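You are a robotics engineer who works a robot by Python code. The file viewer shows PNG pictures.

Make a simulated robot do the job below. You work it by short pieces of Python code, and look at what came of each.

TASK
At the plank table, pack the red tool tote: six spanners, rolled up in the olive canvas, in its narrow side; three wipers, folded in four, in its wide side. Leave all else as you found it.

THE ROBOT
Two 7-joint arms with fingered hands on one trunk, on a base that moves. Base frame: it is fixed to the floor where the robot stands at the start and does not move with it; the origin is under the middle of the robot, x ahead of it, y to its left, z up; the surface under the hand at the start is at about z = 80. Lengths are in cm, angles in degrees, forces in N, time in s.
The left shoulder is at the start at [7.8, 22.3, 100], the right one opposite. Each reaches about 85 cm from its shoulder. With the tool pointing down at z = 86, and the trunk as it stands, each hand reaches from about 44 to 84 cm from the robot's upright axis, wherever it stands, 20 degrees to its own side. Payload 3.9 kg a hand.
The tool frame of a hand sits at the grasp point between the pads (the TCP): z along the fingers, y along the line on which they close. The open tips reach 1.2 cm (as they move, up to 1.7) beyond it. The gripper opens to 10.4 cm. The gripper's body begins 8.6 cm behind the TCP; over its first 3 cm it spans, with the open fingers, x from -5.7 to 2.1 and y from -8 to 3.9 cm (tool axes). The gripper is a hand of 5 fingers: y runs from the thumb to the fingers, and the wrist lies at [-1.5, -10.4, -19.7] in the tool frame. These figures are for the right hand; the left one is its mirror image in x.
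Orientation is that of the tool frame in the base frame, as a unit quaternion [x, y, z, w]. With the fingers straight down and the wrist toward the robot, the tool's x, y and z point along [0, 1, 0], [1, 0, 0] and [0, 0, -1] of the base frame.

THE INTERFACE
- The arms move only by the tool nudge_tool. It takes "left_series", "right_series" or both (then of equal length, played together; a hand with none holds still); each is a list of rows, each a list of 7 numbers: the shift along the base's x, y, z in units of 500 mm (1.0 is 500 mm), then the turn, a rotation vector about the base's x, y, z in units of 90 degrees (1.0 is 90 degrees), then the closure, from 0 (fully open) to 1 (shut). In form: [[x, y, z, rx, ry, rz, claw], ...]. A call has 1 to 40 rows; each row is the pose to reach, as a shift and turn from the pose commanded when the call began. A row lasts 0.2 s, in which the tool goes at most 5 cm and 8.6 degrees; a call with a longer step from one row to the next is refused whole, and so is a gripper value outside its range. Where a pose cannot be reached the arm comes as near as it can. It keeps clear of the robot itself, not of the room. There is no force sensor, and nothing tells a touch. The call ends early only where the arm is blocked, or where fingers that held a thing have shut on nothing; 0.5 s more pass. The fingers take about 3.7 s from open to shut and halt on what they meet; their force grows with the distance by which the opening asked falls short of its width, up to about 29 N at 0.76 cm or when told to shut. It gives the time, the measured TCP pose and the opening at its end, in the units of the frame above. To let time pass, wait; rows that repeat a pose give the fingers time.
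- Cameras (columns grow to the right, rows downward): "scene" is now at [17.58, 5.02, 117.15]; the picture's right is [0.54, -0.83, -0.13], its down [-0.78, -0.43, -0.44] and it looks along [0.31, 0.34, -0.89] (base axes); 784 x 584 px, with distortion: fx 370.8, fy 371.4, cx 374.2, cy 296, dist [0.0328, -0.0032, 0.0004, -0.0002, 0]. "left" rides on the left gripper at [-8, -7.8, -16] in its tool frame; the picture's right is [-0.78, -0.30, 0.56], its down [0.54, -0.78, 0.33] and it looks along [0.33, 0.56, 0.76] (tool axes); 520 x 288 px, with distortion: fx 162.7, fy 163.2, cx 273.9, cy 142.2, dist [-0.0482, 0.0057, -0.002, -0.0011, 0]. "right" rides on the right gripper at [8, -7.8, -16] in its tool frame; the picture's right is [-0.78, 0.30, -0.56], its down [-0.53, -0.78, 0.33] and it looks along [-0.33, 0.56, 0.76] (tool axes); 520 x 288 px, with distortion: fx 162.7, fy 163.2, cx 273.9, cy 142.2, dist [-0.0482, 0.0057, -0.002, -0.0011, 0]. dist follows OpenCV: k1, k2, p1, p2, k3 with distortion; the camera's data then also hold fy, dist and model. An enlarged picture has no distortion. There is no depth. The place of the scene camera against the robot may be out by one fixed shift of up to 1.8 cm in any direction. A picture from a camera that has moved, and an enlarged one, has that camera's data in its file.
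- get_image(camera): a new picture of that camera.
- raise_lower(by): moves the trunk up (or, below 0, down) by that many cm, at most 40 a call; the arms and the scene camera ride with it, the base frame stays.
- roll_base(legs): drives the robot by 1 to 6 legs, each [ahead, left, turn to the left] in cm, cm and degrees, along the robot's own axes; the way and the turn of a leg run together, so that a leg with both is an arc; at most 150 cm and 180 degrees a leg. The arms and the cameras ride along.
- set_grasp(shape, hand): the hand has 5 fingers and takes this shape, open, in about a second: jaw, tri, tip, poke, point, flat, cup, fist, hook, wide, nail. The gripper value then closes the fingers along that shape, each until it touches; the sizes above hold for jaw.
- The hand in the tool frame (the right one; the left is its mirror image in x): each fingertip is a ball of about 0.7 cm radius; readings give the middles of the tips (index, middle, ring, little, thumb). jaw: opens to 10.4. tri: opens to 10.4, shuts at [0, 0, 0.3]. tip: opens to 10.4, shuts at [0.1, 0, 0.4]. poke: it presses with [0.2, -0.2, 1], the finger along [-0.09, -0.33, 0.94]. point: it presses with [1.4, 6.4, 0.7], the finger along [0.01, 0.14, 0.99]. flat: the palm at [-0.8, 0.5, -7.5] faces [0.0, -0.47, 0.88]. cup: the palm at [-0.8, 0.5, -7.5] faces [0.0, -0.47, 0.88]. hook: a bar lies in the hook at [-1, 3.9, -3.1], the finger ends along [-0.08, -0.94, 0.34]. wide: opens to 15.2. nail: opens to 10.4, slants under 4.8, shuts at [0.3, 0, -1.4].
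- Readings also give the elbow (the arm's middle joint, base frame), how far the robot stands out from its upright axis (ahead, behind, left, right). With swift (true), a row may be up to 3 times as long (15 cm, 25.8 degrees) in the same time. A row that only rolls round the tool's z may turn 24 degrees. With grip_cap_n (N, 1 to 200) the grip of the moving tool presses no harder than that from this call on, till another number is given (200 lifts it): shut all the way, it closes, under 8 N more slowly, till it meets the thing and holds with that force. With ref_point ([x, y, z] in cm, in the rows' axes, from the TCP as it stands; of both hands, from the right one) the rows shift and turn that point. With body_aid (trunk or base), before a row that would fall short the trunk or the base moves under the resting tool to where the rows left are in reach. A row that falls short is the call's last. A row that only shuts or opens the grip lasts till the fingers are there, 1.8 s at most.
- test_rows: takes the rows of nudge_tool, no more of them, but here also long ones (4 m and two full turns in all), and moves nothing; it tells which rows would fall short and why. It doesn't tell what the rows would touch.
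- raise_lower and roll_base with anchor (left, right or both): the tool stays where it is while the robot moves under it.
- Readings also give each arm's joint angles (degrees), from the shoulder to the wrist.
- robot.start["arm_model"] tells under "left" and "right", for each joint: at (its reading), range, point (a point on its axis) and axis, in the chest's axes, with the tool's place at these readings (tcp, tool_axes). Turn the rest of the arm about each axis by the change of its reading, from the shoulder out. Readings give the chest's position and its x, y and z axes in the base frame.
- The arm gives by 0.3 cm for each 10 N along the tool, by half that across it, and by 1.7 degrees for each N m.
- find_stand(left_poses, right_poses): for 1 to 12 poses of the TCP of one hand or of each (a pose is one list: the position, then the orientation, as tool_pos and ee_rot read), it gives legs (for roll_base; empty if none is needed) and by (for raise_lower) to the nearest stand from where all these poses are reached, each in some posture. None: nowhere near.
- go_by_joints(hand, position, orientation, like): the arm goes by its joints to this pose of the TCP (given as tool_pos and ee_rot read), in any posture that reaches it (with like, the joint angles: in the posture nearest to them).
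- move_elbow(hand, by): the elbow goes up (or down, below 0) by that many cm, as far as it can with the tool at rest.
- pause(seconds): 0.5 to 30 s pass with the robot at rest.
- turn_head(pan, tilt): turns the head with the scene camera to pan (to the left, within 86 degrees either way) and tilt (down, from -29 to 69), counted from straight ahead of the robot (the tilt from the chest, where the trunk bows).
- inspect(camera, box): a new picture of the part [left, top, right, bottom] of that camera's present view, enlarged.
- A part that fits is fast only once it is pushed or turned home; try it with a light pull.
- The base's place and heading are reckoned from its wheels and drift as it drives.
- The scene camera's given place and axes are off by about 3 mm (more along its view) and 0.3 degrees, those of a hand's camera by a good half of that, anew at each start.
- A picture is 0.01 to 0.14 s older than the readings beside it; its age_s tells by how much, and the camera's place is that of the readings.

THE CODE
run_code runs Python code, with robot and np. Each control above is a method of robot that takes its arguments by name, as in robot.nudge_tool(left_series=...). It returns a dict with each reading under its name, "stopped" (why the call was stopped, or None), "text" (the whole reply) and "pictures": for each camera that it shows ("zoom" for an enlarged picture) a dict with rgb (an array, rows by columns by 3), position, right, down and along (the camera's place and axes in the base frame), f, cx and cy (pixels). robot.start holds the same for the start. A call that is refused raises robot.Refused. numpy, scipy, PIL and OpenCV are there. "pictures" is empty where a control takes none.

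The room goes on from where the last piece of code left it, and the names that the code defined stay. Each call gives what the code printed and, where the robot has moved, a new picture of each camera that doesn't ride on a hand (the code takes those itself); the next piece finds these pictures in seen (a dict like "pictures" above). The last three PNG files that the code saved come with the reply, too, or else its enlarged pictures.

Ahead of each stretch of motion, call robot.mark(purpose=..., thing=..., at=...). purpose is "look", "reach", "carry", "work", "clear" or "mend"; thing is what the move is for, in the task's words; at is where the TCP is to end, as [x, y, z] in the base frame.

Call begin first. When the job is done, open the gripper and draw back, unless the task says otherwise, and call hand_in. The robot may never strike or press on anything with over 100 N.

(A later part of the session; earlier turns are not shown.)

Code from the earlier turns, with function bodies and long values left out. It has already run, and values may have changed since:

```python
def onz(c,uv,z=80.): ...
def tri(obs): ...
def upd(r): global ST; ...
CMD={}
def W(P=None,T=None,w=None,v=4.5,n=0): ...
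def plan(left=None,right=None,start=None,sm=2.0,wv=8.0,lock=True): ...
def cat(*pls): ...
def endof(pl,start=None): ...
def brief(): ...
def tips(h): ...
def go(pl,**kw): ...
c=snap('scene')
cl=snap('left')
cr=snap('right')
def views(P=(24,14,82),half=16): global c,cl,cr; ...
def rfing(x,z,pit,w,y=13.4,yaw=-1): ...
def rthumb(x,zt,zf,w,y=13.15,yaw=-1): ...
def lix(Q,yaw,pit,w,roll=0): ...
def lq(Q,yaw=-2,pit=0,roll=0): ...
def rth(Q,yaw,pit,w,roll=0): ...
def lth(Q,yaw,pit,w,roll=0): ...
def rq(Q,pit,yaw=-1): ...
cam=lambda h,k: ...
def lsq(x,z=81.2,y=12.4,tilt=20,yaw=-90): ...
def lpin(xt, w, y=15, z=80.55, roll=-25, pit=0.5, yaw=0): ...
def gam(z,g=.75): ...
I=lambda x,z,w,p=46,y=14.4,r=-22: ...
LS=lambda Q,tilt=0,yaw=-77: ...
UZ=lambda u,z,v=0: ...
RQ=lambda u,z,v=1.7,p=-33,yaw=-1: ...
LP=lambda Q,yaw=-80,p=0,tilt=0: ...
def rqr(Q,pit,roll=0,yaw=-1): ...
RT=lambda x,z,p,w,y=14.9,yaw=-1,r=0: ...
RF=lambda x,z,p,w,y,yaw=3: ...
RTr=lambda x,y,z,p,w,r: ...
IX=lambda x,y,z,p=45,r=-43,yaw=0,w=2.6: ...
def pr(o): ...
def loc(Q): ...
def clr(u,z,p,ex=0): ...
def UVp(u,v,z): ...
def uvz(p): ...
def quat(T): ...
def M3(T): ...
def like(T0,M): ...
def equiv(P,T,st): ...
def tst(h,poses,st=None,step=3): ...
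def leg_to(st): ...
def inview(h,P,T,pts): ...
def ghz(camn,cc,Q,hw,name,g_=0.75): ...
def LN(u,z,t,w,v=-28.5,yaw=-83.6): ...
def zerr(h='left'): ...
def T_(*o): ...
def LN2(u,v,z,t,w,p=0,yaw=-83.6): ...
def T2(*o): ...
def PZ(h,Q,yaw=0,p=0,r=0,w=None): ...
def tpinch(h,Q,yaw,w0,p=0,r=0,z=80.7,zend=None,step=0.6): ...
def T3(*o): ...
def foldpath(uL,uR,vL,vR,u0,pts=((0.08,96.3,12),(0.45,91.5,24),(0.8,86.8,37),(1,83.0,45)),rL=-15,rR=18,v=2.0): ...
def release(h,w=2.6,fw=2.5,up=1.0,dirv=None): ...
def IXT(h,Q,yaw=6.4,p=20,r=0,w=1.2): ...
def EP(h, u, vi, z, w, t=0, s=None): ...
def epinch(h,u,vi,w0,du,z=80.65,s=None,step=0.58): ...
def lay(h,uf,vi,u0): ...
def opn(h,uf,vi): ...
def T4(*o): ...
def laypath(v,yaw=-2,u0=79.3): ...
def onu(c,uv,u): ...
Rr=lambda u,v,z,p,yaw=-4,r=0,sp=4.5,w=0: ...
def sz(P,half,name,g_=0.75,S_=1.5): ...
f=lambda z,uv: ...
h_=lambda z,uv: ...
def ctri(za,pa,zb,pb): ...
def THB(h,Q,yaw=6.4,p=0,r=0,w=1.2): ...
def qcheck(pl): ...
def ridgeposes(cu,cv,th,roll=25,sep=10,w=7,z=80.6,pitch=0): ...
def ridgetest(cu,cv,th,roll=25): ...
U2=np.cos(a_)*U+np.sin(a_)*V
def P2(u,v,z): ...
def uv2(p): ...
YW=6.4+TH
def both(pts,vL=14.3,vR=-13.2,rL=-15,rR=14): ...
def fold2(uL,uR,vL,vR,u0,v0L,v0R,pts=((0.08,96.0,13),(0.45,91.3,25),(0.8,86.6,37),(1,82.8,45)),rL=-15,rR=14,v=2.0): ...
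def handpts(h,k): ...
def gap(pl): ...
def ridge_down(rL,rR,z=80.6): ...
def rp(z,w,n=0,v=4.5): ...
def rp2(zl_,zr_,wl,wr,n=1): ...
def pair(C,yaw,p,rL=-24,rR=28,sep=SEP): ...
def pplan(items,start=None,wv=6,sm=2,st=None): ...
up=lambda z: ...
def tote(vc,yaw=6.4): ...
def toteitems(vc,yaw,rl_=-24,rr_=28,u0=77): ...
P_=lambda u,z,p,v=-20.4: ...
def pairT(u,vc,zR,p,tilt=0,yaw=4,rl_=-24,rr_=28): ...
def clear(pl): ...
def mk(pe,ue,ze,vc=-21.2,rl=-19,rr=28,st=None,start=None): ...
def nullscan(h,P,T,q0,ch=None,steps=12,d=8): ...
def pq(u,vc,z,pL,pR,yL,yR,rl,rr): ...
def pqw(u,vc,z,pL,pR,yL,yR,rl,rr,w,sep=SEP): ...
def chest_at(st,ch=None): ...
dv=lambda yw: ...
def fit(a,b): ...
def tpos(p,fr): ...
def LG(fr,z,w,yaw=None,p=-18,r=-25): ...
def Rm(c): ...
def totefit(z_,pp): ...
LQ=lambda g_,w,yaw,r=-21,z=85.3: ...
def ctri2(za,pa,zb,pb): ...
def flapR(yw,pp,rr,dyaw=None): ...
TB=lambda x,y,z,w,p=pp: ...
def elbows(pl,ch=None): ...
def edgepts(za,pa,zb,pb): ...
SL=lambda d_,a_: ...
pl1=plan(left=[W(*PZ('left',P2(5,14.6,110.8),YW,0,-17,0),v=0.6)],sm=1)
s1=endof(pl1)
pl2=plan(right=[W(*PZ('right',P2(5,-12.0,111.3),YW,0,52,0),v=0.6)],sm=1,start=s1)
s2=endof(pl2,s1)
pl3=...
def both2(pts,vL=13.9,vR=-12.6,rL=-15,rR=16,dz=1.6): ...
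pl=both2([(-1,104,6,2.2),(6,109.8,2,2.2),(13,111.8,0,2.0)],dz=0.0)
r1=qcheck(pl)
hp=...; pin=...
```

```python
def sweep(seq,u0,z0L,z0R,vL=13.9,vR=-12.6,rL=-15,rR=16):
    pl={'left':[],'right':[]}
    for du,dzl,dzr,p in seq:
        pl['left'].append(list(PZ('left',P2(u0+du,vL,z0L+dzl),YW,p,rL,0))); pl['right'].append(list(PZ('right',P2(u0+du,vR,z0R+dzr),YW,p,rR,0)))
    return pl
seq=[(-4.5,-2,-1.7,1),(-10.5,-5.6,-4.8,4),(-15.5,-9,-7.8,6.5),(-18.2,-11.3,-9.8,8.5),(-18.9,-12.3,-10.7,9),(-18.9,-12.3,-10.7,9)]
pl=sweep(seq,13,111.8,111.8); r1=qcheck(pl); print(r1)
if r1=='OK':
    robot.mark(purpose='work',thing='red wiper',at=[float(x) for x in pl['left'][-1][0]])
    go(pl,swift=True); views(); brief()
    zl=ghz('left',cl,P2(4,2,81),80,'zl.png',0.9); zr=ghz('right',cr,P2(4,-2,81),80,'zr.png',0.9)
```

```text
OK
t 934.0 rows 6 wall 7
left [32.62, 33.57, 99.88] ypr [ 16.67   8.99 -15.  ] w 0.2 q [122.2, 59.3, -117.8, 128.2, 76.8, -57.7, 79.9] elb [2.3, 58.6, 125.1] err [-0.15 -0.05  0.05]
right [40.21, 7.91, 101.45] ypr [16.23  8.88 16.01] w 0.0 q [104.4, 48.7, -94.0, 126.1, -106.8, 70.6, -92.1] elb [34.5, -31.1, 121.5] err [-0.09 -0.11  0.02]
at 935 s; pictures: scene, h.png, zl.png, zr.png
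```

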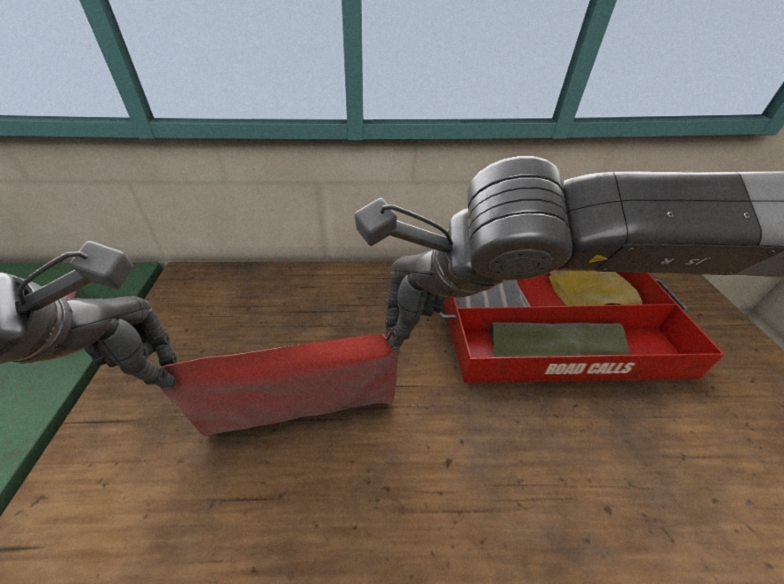

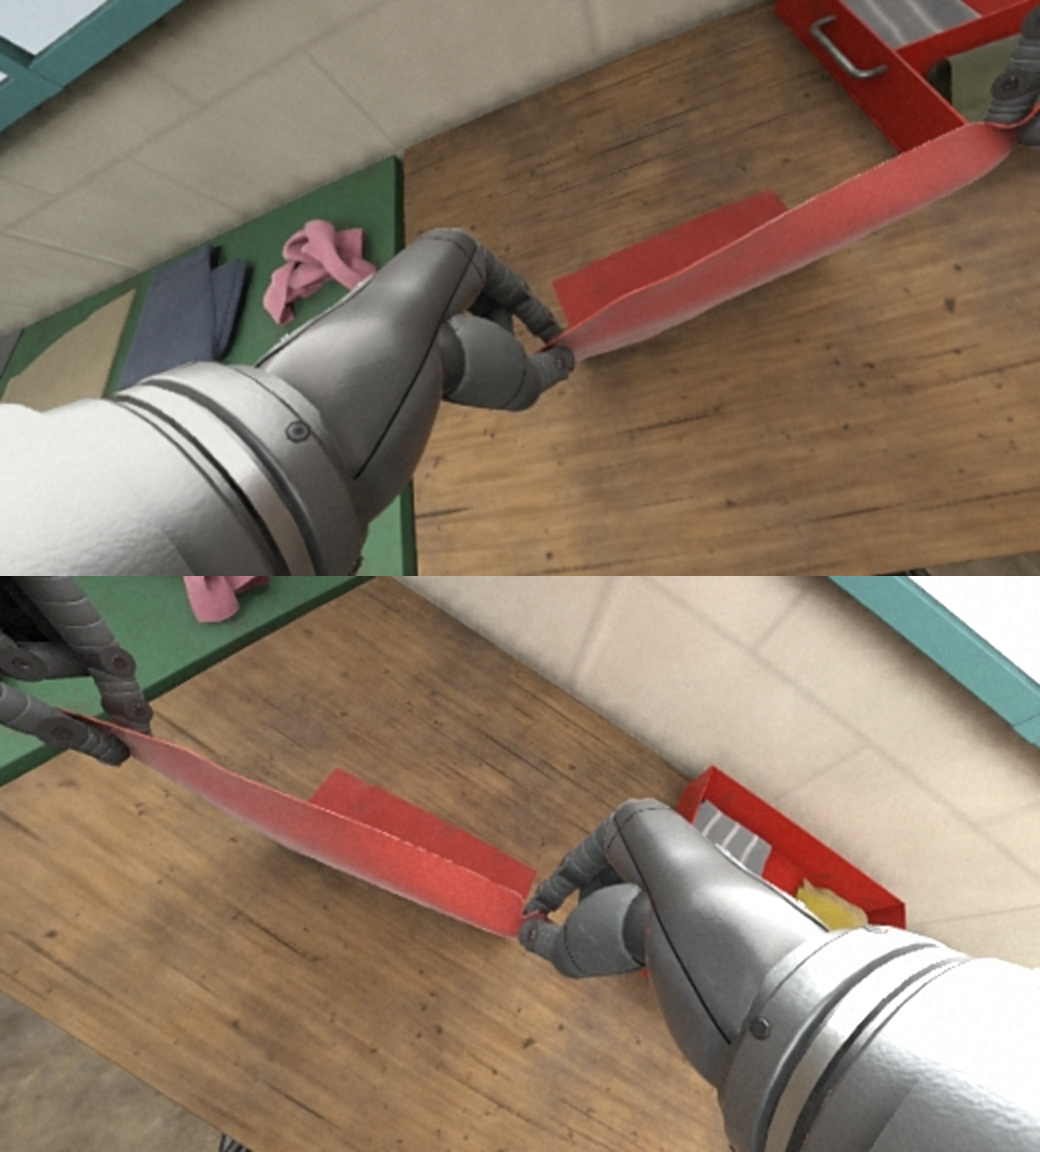

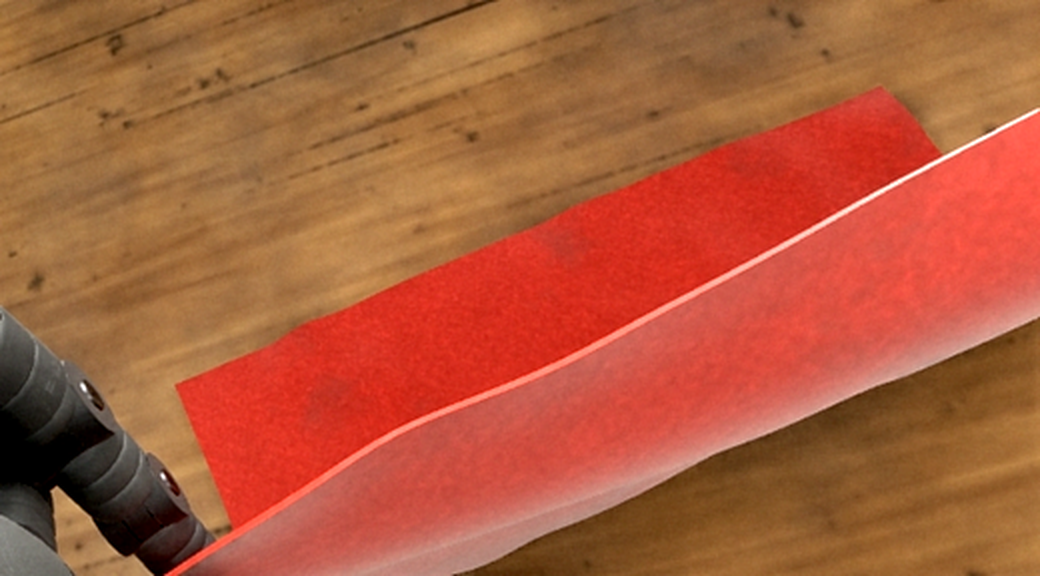

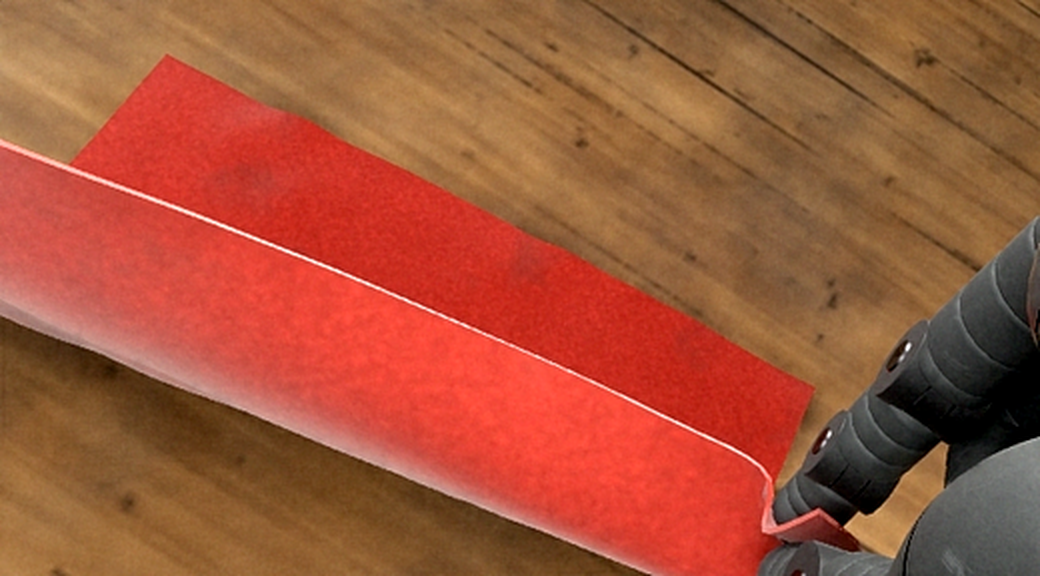

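```python
for nm,o in dict(FL=[h_(zl,(176,385)),h_(zr,(167,54))],FR=[h_(zl,(882,86)),h_(zr,(815,387))]).items():
    p,e=tri(o); print(nm,uv2(p),np.round(e,2),[uv2(onz(zz,np.array(uv),80.0)).tolist() for zz,uv in o])
pin=tips('left')[[0,4]].mean(0); hp=tips('right')[[0,4]].mean(0); print(uv2(pin),uv2(hp))
z1=sz(pin,4,'z1.png',0.8); z2=sz(hp,4,'z2.png',0.8); zr1=ghz('right',cr,pin,26,'zr.png',0.9)
```

```text
FL [ 7.11 15.22 80.06] [0.06 0.06] [[7.07, 15.22, 80.0], [7.21, 15.27, 80.0]]
FR [  5.73 -13.88  79.93] [0.09 0.09] [[5.6, -13.81, 80.0], [5.81, -13.88, 80.0]]
[-6.08 13.82 99.58] [ -6.01 -12.62 101.07]
at 935 s; pictures: z1.png, z2.png, zr.png
```

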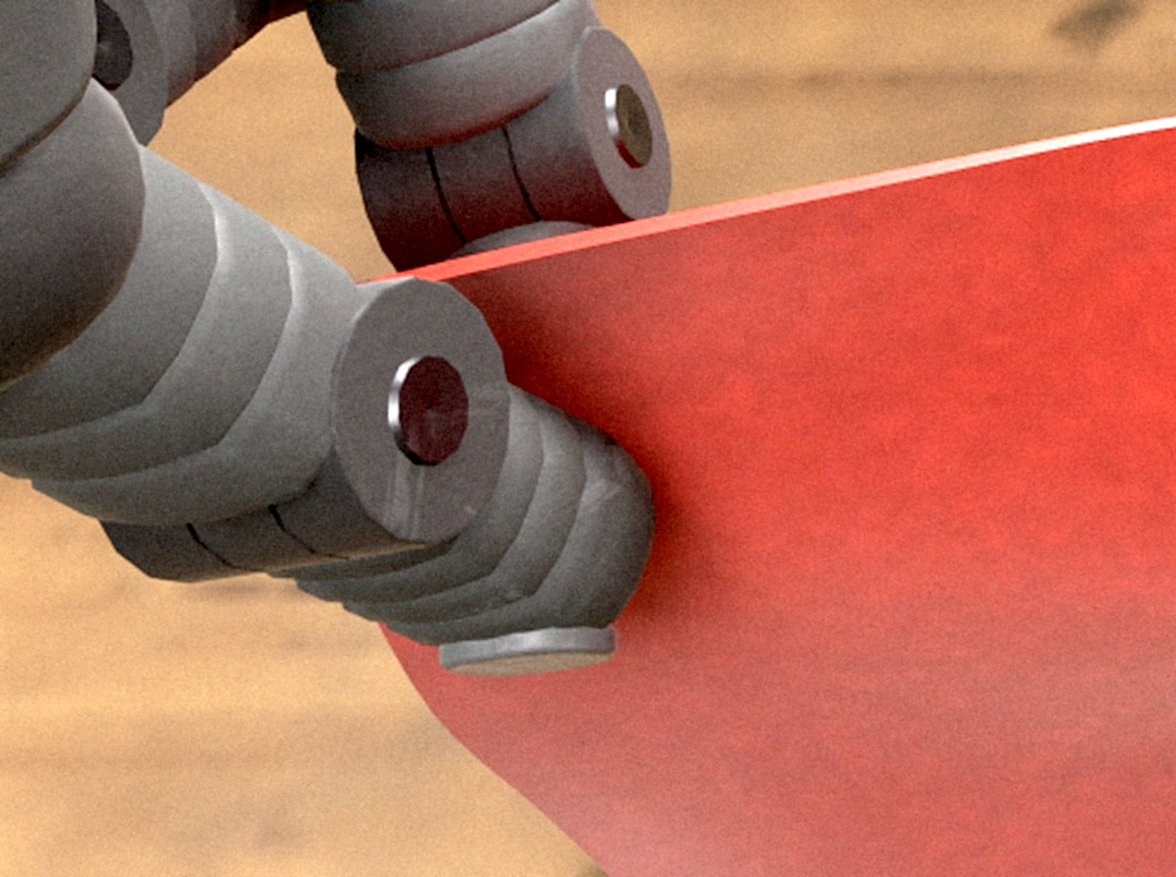

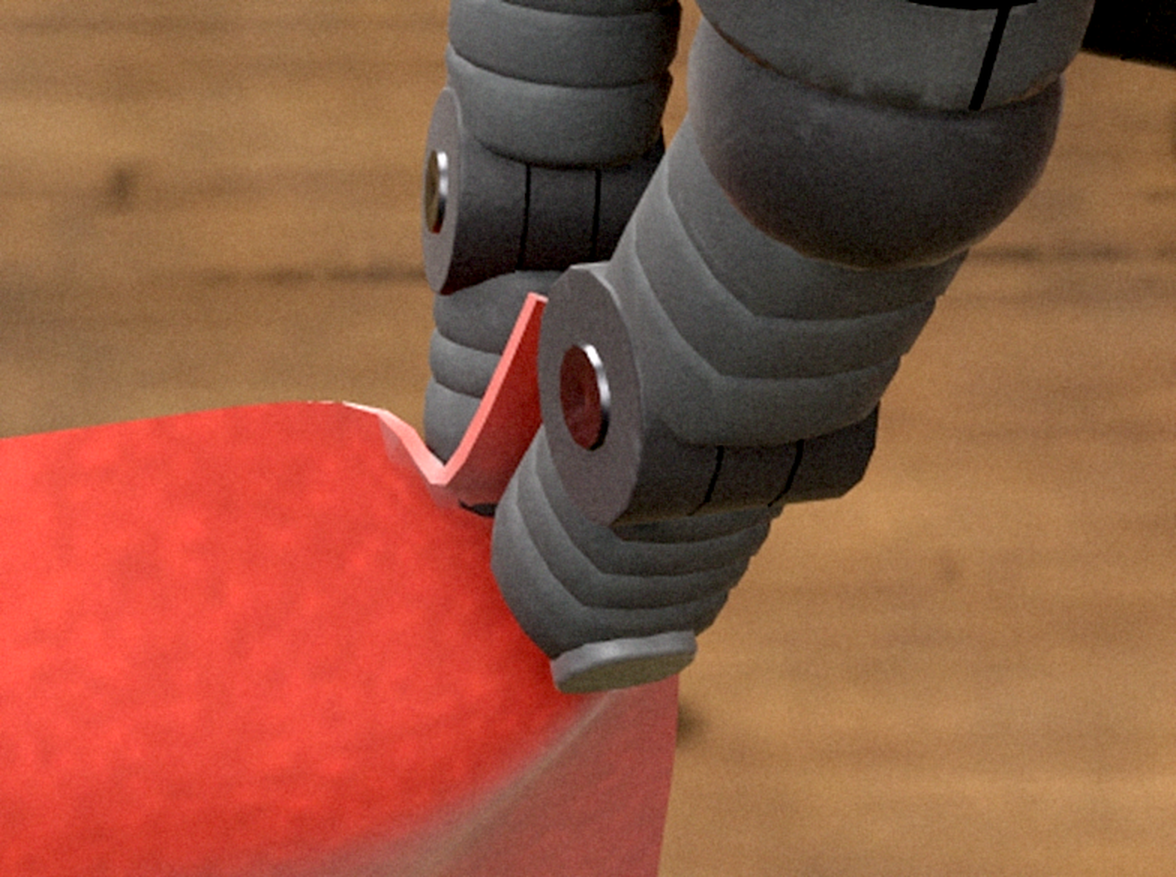

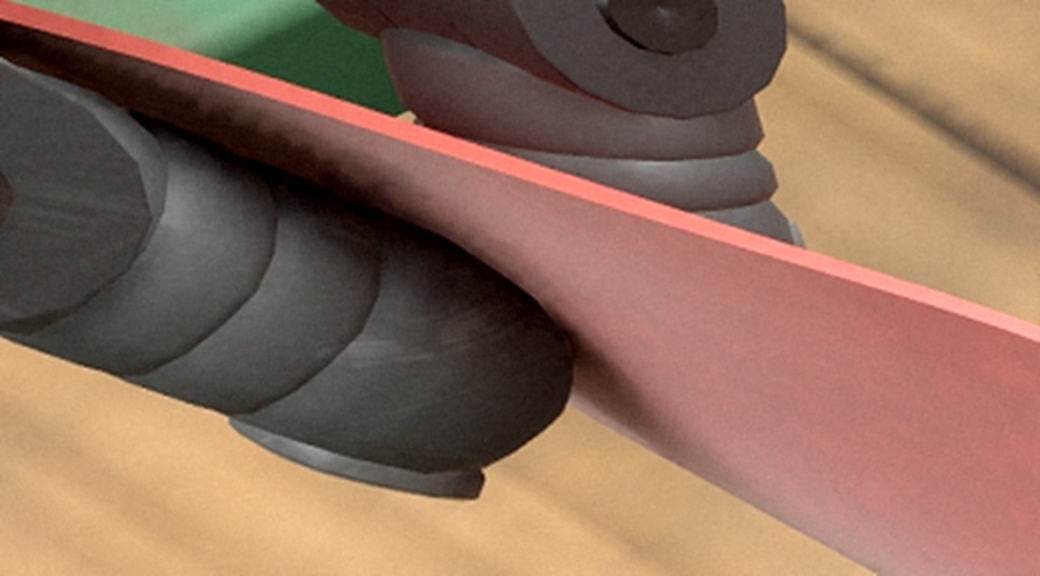

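```python
def fold3(uL,uR,vL,vR,u0,v0L,v0R,pts=((0.08,96.0,13,1.1),(0.45,91.3,25,0.6),(0.8,86.6,37,0.2),(1,82.8,45,0)),rL=-15,rR=15,v=2.0):
    L=[W(*PZ('left',P2(u0+(uL-u0)*f_,v0L+(vL-v0L)*f_,z_),YW,p,rL,0),v=v) for f_,z_,p,dz in pts]
    R=[W(*PZ('right',P2(u0+(uR-u0)*f_,v0R+(vR-v0R)*f_,z_+dz),YW,p,rR,0),v=v) for f_,z_,p,dz in pts]
    return plan(left=L,right=R,wv=5)
pl=fold3(3.6,3.3,13.75,-12.65,-5.9,13.9,-12.6); r1=qcheck(pl); print(r1,elbows(pl))
if r1=='OK':
    robot.mark(purpose='work',thing='red wiper',at=[float(x) for x in pl['left'][-1][0]])
    go(pl); r=upd(robot.turn_head(pan=0,tilt=52)); views(); brief()
    zs=sz(P2(0,0,81),22,'zs.png')
```

```text
OK {'left': ([18.0, 50.0, 115.0], [91, 29, -115, 63, 116, -67, 36], np.float64(0.0)), 'right': ([39.0, -17.0, 111.0], [83, 23, -98, 62, -78, 74, -134], np.float64(0.0))}
t 937.8 rows 13 wall 14
left [41.95, 36.17, 83.1] ypr [ 16.31  44.95 -15.11] w 0.23 q [91.5, 30.1, -114.9, 64.9, 115.5, -66.6, 37.2] elb [18.1, 50.2, 115.5] err [-0.15 -0.05  0.06]
right [49.25, 10.52, 83.09] ypr [16.26 44.77 14.96] w 0.0 q [82.7, 23.8, -97.5, 63.5, -79.0, 73.6, -133.5] elb [38.6, -17.6, 111.4] err [-0.07 -0.11  0.05]
at 939 s; pictures: scene, h.png, zs.png
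```

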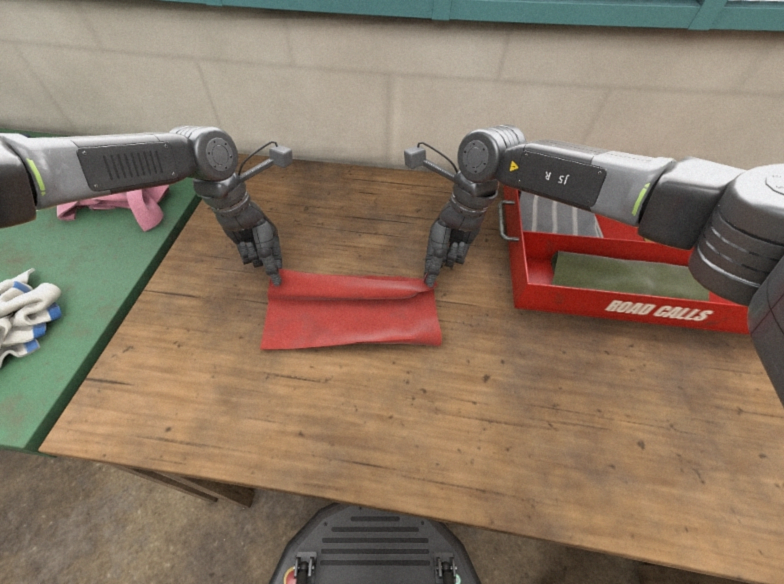

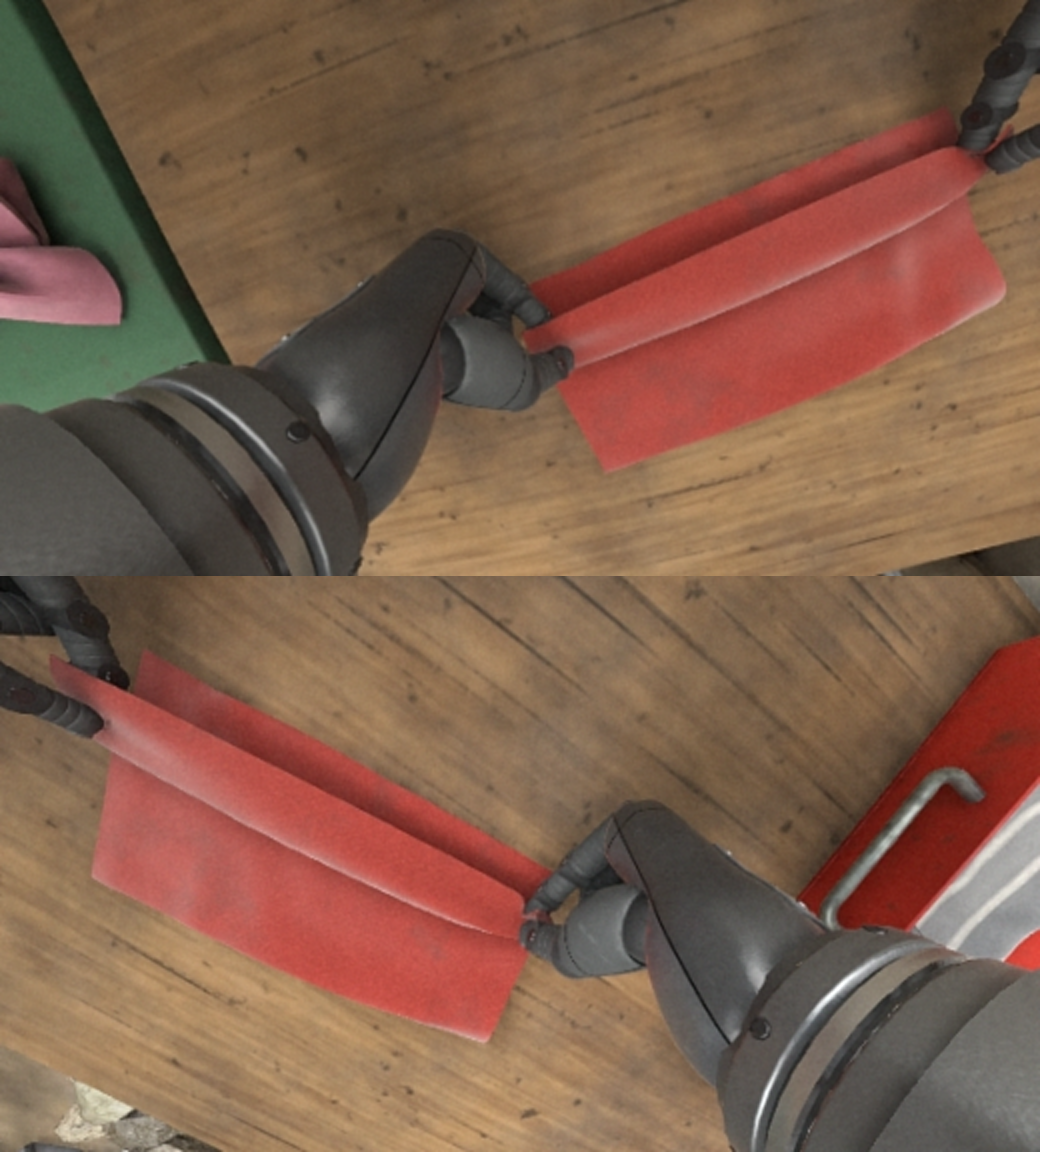

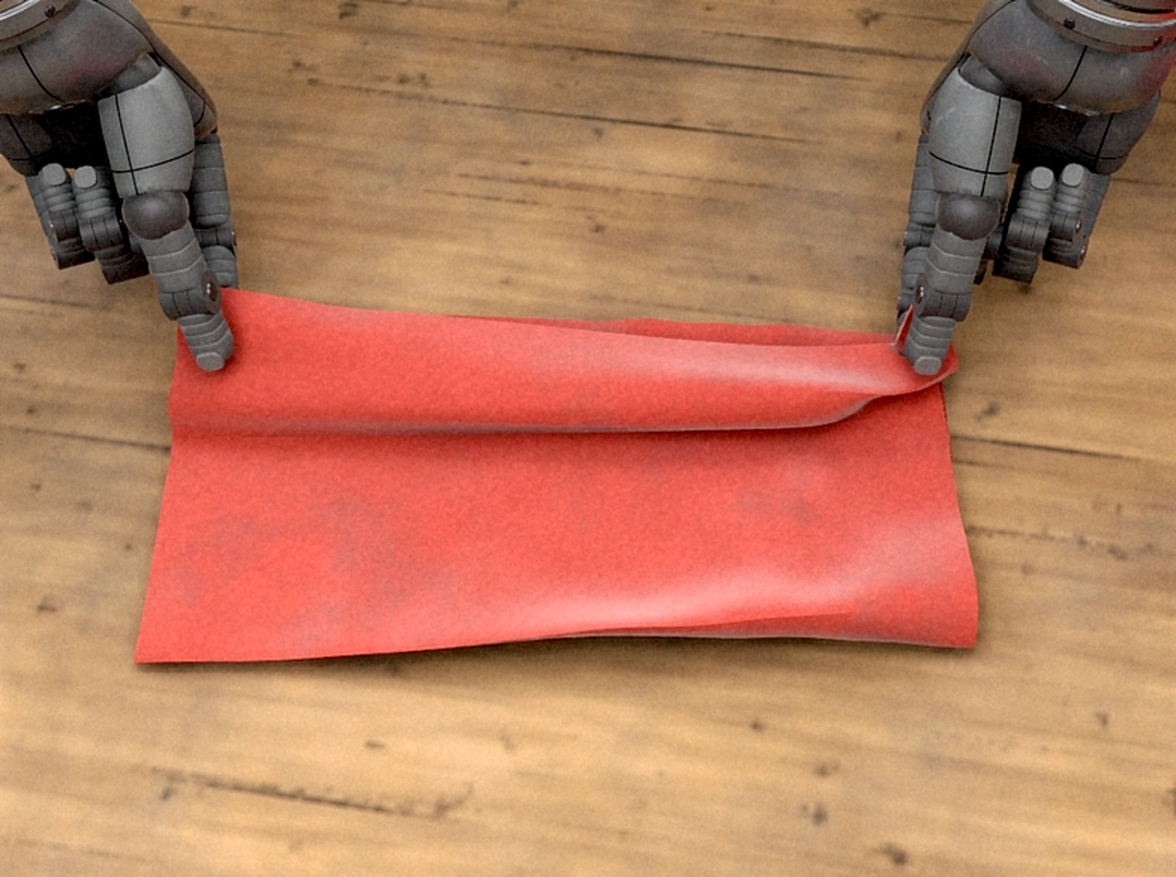

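```python
print('foldL',uv2(tri([f(zs,(135,662)),(cl,(606/2,472/2)),(cr,(92/2,(874-576)/2))])[0]))
print('foldR',uv2(tri([f(zs,(975,648)),(cl,(1004/2,297/2)),(cr,(488/2,(1043-576)/2))])[0]))
print('mid',uv2(onz(zs,np.array((600,638))/1.5,80.6)))
print('farL',uv2(onz(cr,np.array((145/2,(650-576)/2)),80)),'farR',uv2(onz(cl,np.array((945/2,110/2)),80)))
ctri2(zs,np.array([(250,437),(500,432),(800,428)])/1.5,cl,np.array([(575,370),(680,332),(800,285),(900,235),(950,205)])/2)
zl=ghz('left',cl,P2(0,-12,81),45,'zl.png',0.9); zr=ghz('right',cr,P2(0,13,81),45,'zr.png',0.9)
```

```text
foldL [-8.54 15.65 80.27]
foldR [ -8.15 -14.07  80.57]
mid [-8.02 -0.53 80.6 ]
farL [ 7.2  15.47 80.  ] farR [  5.4  -13.76  80.  ]
[167. 291.] [39.15 34.15 80.9 ] 0.03
[333. 288.] [41.5  25.02 81.56] 0.0
[533. 285.] [44.64 14.34 81.69] 0.0
at 939 s; pictures: zl.png, zr.png
```

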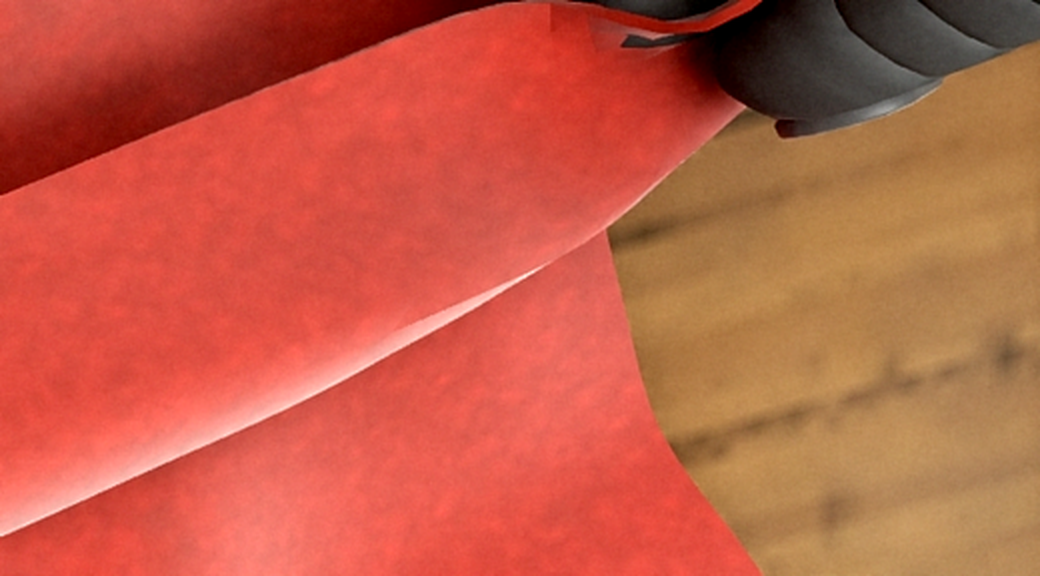

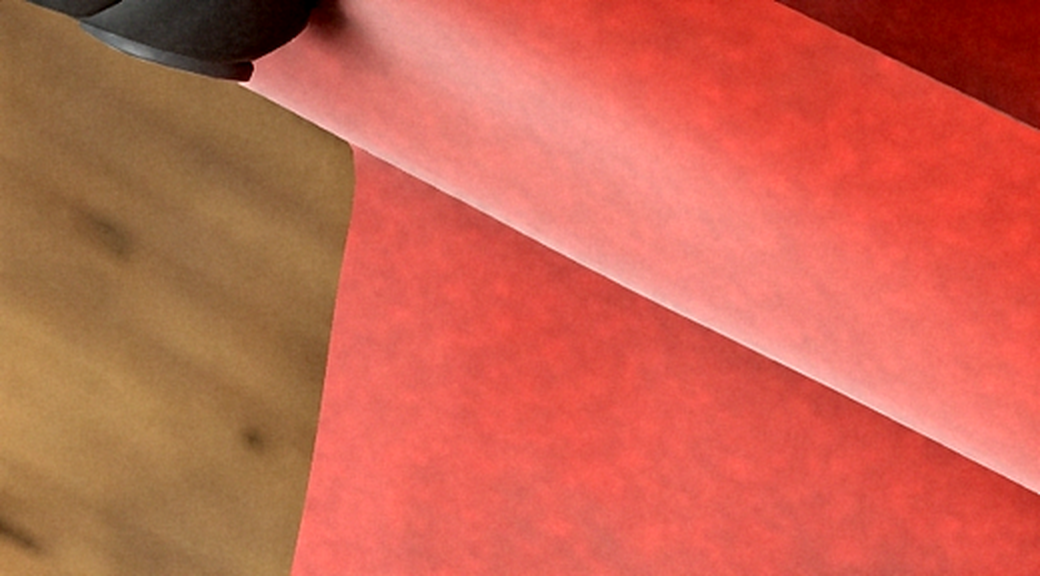

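```python
pl=plan(left=[W(*PZ('left',P2(4.5,13.75,82.5),YW,47,-15,0),v=0.8)],right=[W(*PZ('right',P2(4.7,-12.7,82.5),YW,47,15,0),v=0.8)],sm=1)
s1=endof(pl); C0=dict(CMD)
CMD.update(s1); rl=plan(left=release('left',dirv=U2),right=release('right',dirv=U2),sm=1.5); CMD.update(C0)
al=cat(pl,rl); r1=qcheck(al); print(r1)
if r1=='OK':
    robot.mark(purpose='clear',thing='red wiper',at=[float(x) for x in al['left'][-1][0]])
    go(al); views(); zs=sz(P2(0,0,81),22,'zs.png')
```

```text
OK
t 942.2 rows 14 wall 16
at 942 s; pictures: scene, h.png, zs.png
```

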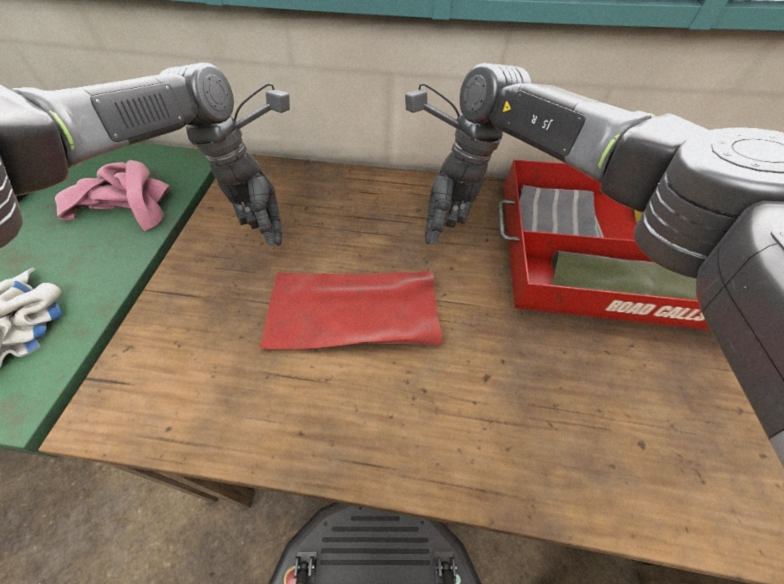

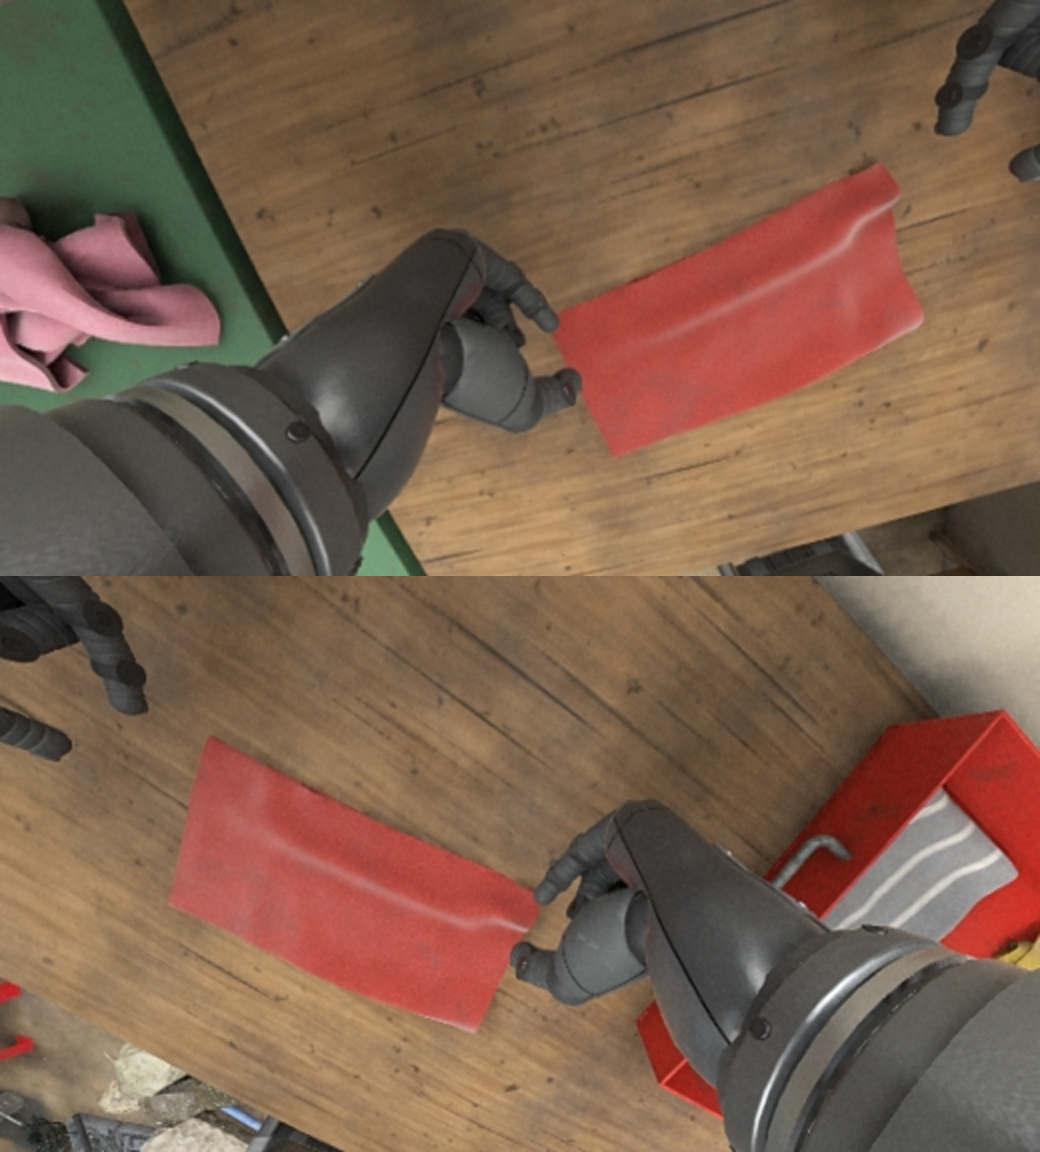

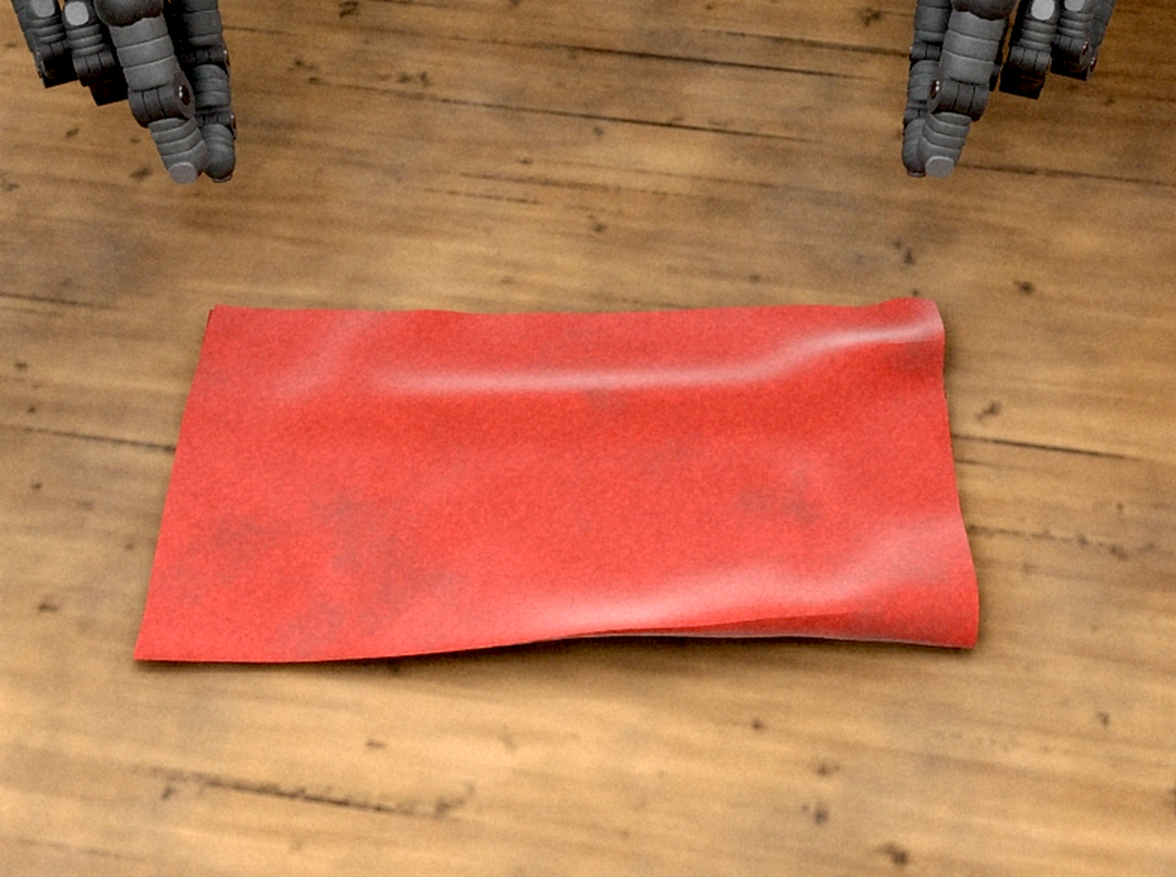

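```python
cs=[uv2(onz(zs,(a/1.5,b/1.5),z_)) for a,b,z_ in ((213,307,80.3),(935,302,80.6),(135,660,80.4),(975,648,80.6))]; print(cs)
print('far mid',uv2(tri([f(zs,(570,313)),(cr,(372/2,(818-576)/2))])[0]),uv2(onz(zs,(570/1.5,313/1.5),80.4)),'near mid',uv2(onz(zs,(560/1.5,638/1.5),80.6)))
far=(cs[0]+cs[1])/2; near=(cs[2]+cs[3])/2; far[0]=uv2(onz(zs,(570/1.5,313/1.5),80.4))[0]; near[0]=uv2(onz(zs,(560/1.5,638/1.5),80.6))[0]; print(far,near)
e=(far-near)[:2]/np.linalg.norm((far-near)[:2])
qL=far[:2]-2.3*e; qR=near[:2]+2.7*e; print(qL,qR,np.linalg.norm(qL-qR))
YR=YW-90+np.degrees(np.arctan2(e[1],e[0])); print(YR)
L=[W(*PZ('left',P2(9,8,90),YW-40,20,-22,5),v=3),W(*PZ('left',P2(qL[0]+0.5,qL[1],85),YR,0,-25,6),v=3)]
R=[W(*PZ('right',P2(0,-10,90),YW-40,20,22,5),v=3),W(*PZ('right',P2(qR[0]-0.5,qR[1],85),YR,0,28,7),v=3)]
pl=plan(left=L,right=R,wv=7.5); r1=qcheck(pl); print(r1,gap(pl),elbows(pl))
if r1=='OK' and min(gap(pl))>0.5 and min(v_[0][2] for v_ in elbows(pl).values())>97:
    robot.mark(purpose='reach',thing='red wiper',at=P2(qL[0],qL[1],81).tolist())
    go(pl); brief(); views()
```

```text
[array([ 7.2 , 15.21, 80.3 ]), array([  6.94, -13.66,  80.6 ]), array([-8.62, 15.61, 80.4 ]), array([ -8.51, -13.54,  80.6 ])]
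far mid [ 6.83  1.14 80.38] [ 6.68  0.89 80.4 ] near mid [-8.    0.87 80.6 ]
[ 6.68  0.78 80.45] [-8.    1.04 80.5 ]
[4.38 0.82] [-5.3   0.99] 9.682302271782854
-74.6146692996283
OK [13.3, 12.9, 12.5, 12.1, 11.9, 11.7, 11.6, 11.3, 10.3, 8.8, 7.4, 6.2, 5.3, 4.7, 4.6, 4.8, 5.0] {'left': ([24.0, 40.0, 109.0], [79, 9, -91, 34, 129, -84, -64], np.float64(0.0)), 'right': ([36.0, -1.0, 112.0], [86, -12, -111, 86, -112, 113, 20], np.float64(0.0))}
t 946.1 rows 17 wall 5
left [46.77, 24.03, 85.38] ypr [-74.63  -0.23 -25.1 ] w 5.94 q [78.8, 9.2, -88.5, 34.8, 126.6, -84.2, -63.0] elb [23.7, 39.8, 109.1] err [-0.15 -0.02  0.06]
right [36.27, 21.0, 85.35] ypr [-74.78  -0.27  28.23] w 6.83 q [83.7, -11.2, -108.6, 86.8, -114.3, 115.5, 19.7] elb [34.2, 1.5, 111.3] err [-0.06 -0.12  0.04]
at 946 s; pictures: scene, h.png
```

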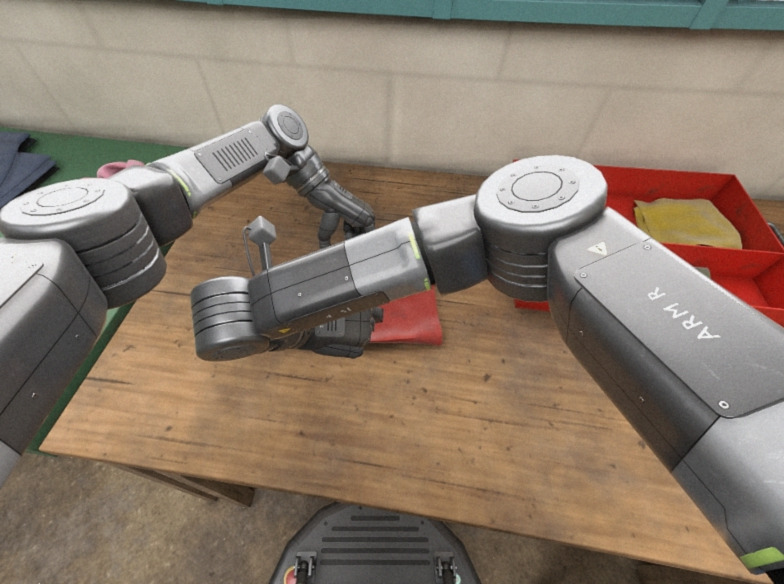

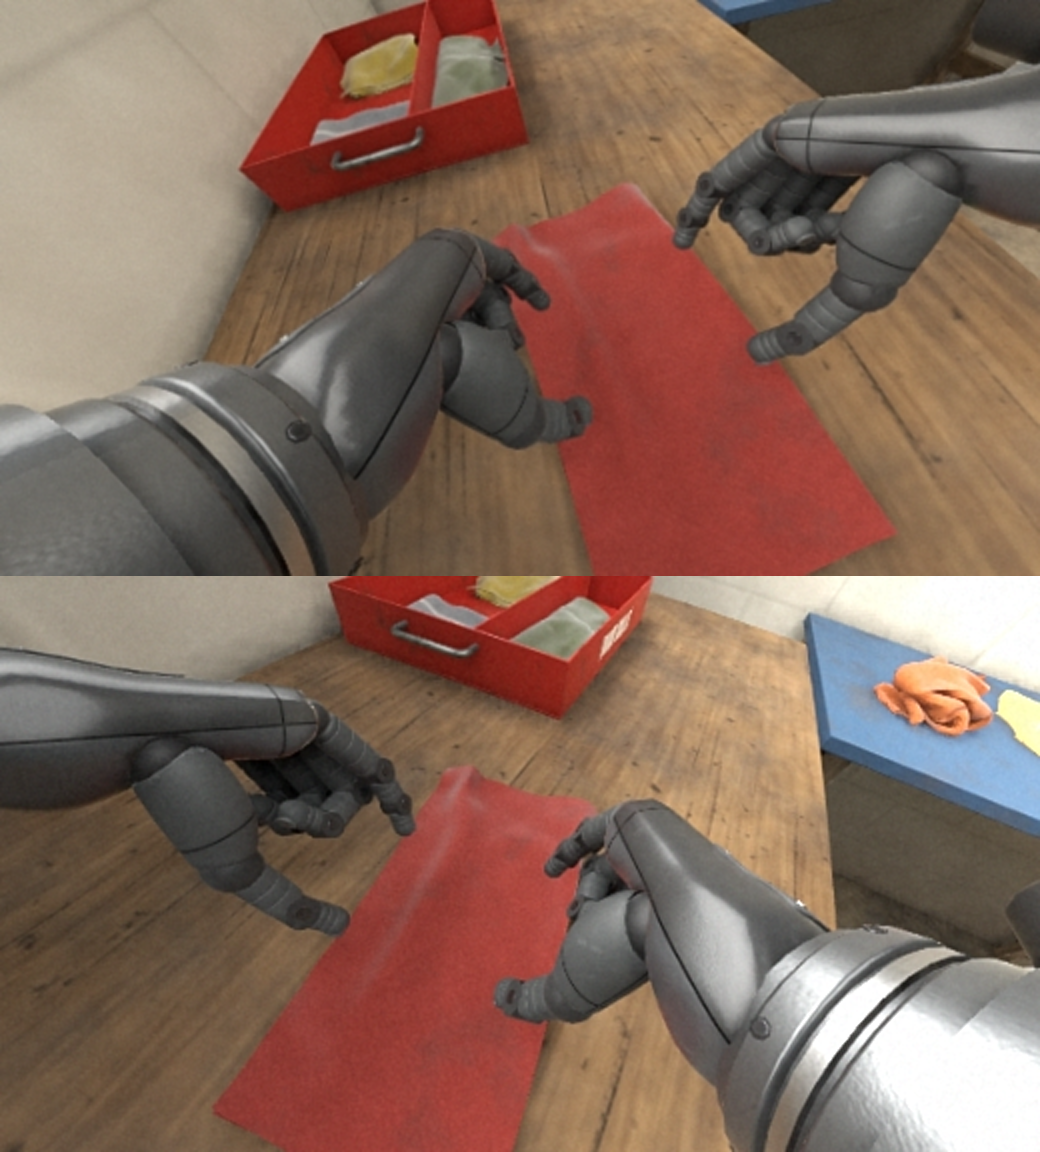

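```python
print([uv2(p).tolist() for p in tips('right')[[0,4]]])
rL,rR=-22,30
RP=lambda z_,w,n=0,v=4.5:W(*PZ('right',P2(qR[0],qR[1],z_),YR,-0.3,rR,w),n=n,v=v)
R=[RP(81.9,7,v=1.4),RP(80.72,7,v=0.5)]+[RP(80.72,7-4.8*k/9,n=1) for k in range(1,10)]+[RP(80.8,1.2,n=2),RP(80.85,0.7,n=1),RP(80.9,0.2,n=1),RP(81.0,0,n=1),RP(81.4,0,n=1),RP(82.5,0,n=1)]
pl=plan(right=R,sm=0.7); r1=qcheck(pl); g_=gap({'right':pl['right'],'left':[CMD['left']]*len(pl['right'])}); print(r1,min(g_),elbows(pl))
if r1=='OK' and min(g_)>0.5:
    robot.mark(purpose='work',thing='red wiper',at=P2(qR[0],qR[1],82.5).tolist())
    try: go(pl,grip_cap_n=15)
    except RuntimeError: pass
    brief(); views(); print([uv2(p).tolist() for p in tips('right')[[0,4]]])
    zl=ghz('left',cl,P2(0,1,82),80,'zl.png',0.8); zr=ghz('right',cr,P2(2,1,82),80,'zr.png',0.8)
```

```text
[[-5.92, -3.27, 84.94], [-5.89, 5.18, 85.04]]
OK 5.0 {'right': ([33.0, 3.0, 109.0], [82, -13, -113, 83, -116, 112, 20], np.float64(0.0))}
t 953.2 rows 22 wall 38
left [46.77, 24.02, 85.38] ypr [-74.55  -0.1  -25.08] w 5.94 q [78.6, 9.0, -88.5, 34.2, 126.6, -84.3, -63.3] elb [23.7, 39.7, 109.2] err [-0.15 -0.03  0.06]
right [36.68, 21.14, 82.74] ypr [-74.73  -0.26  29.78] w 1.09 q [78.6, -11.4, -109.4, 83.8, -120.8, 115.2, 18.8] elb [33.5, 1.4, 108.7] err [-0.12 -0.12 -0.06]
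[[-5.43, -0.01, 82.54], [-5.45, 1.48, 82.72]]
at 953 s; pictures: scene, h.png, zl.png, zr.png
```

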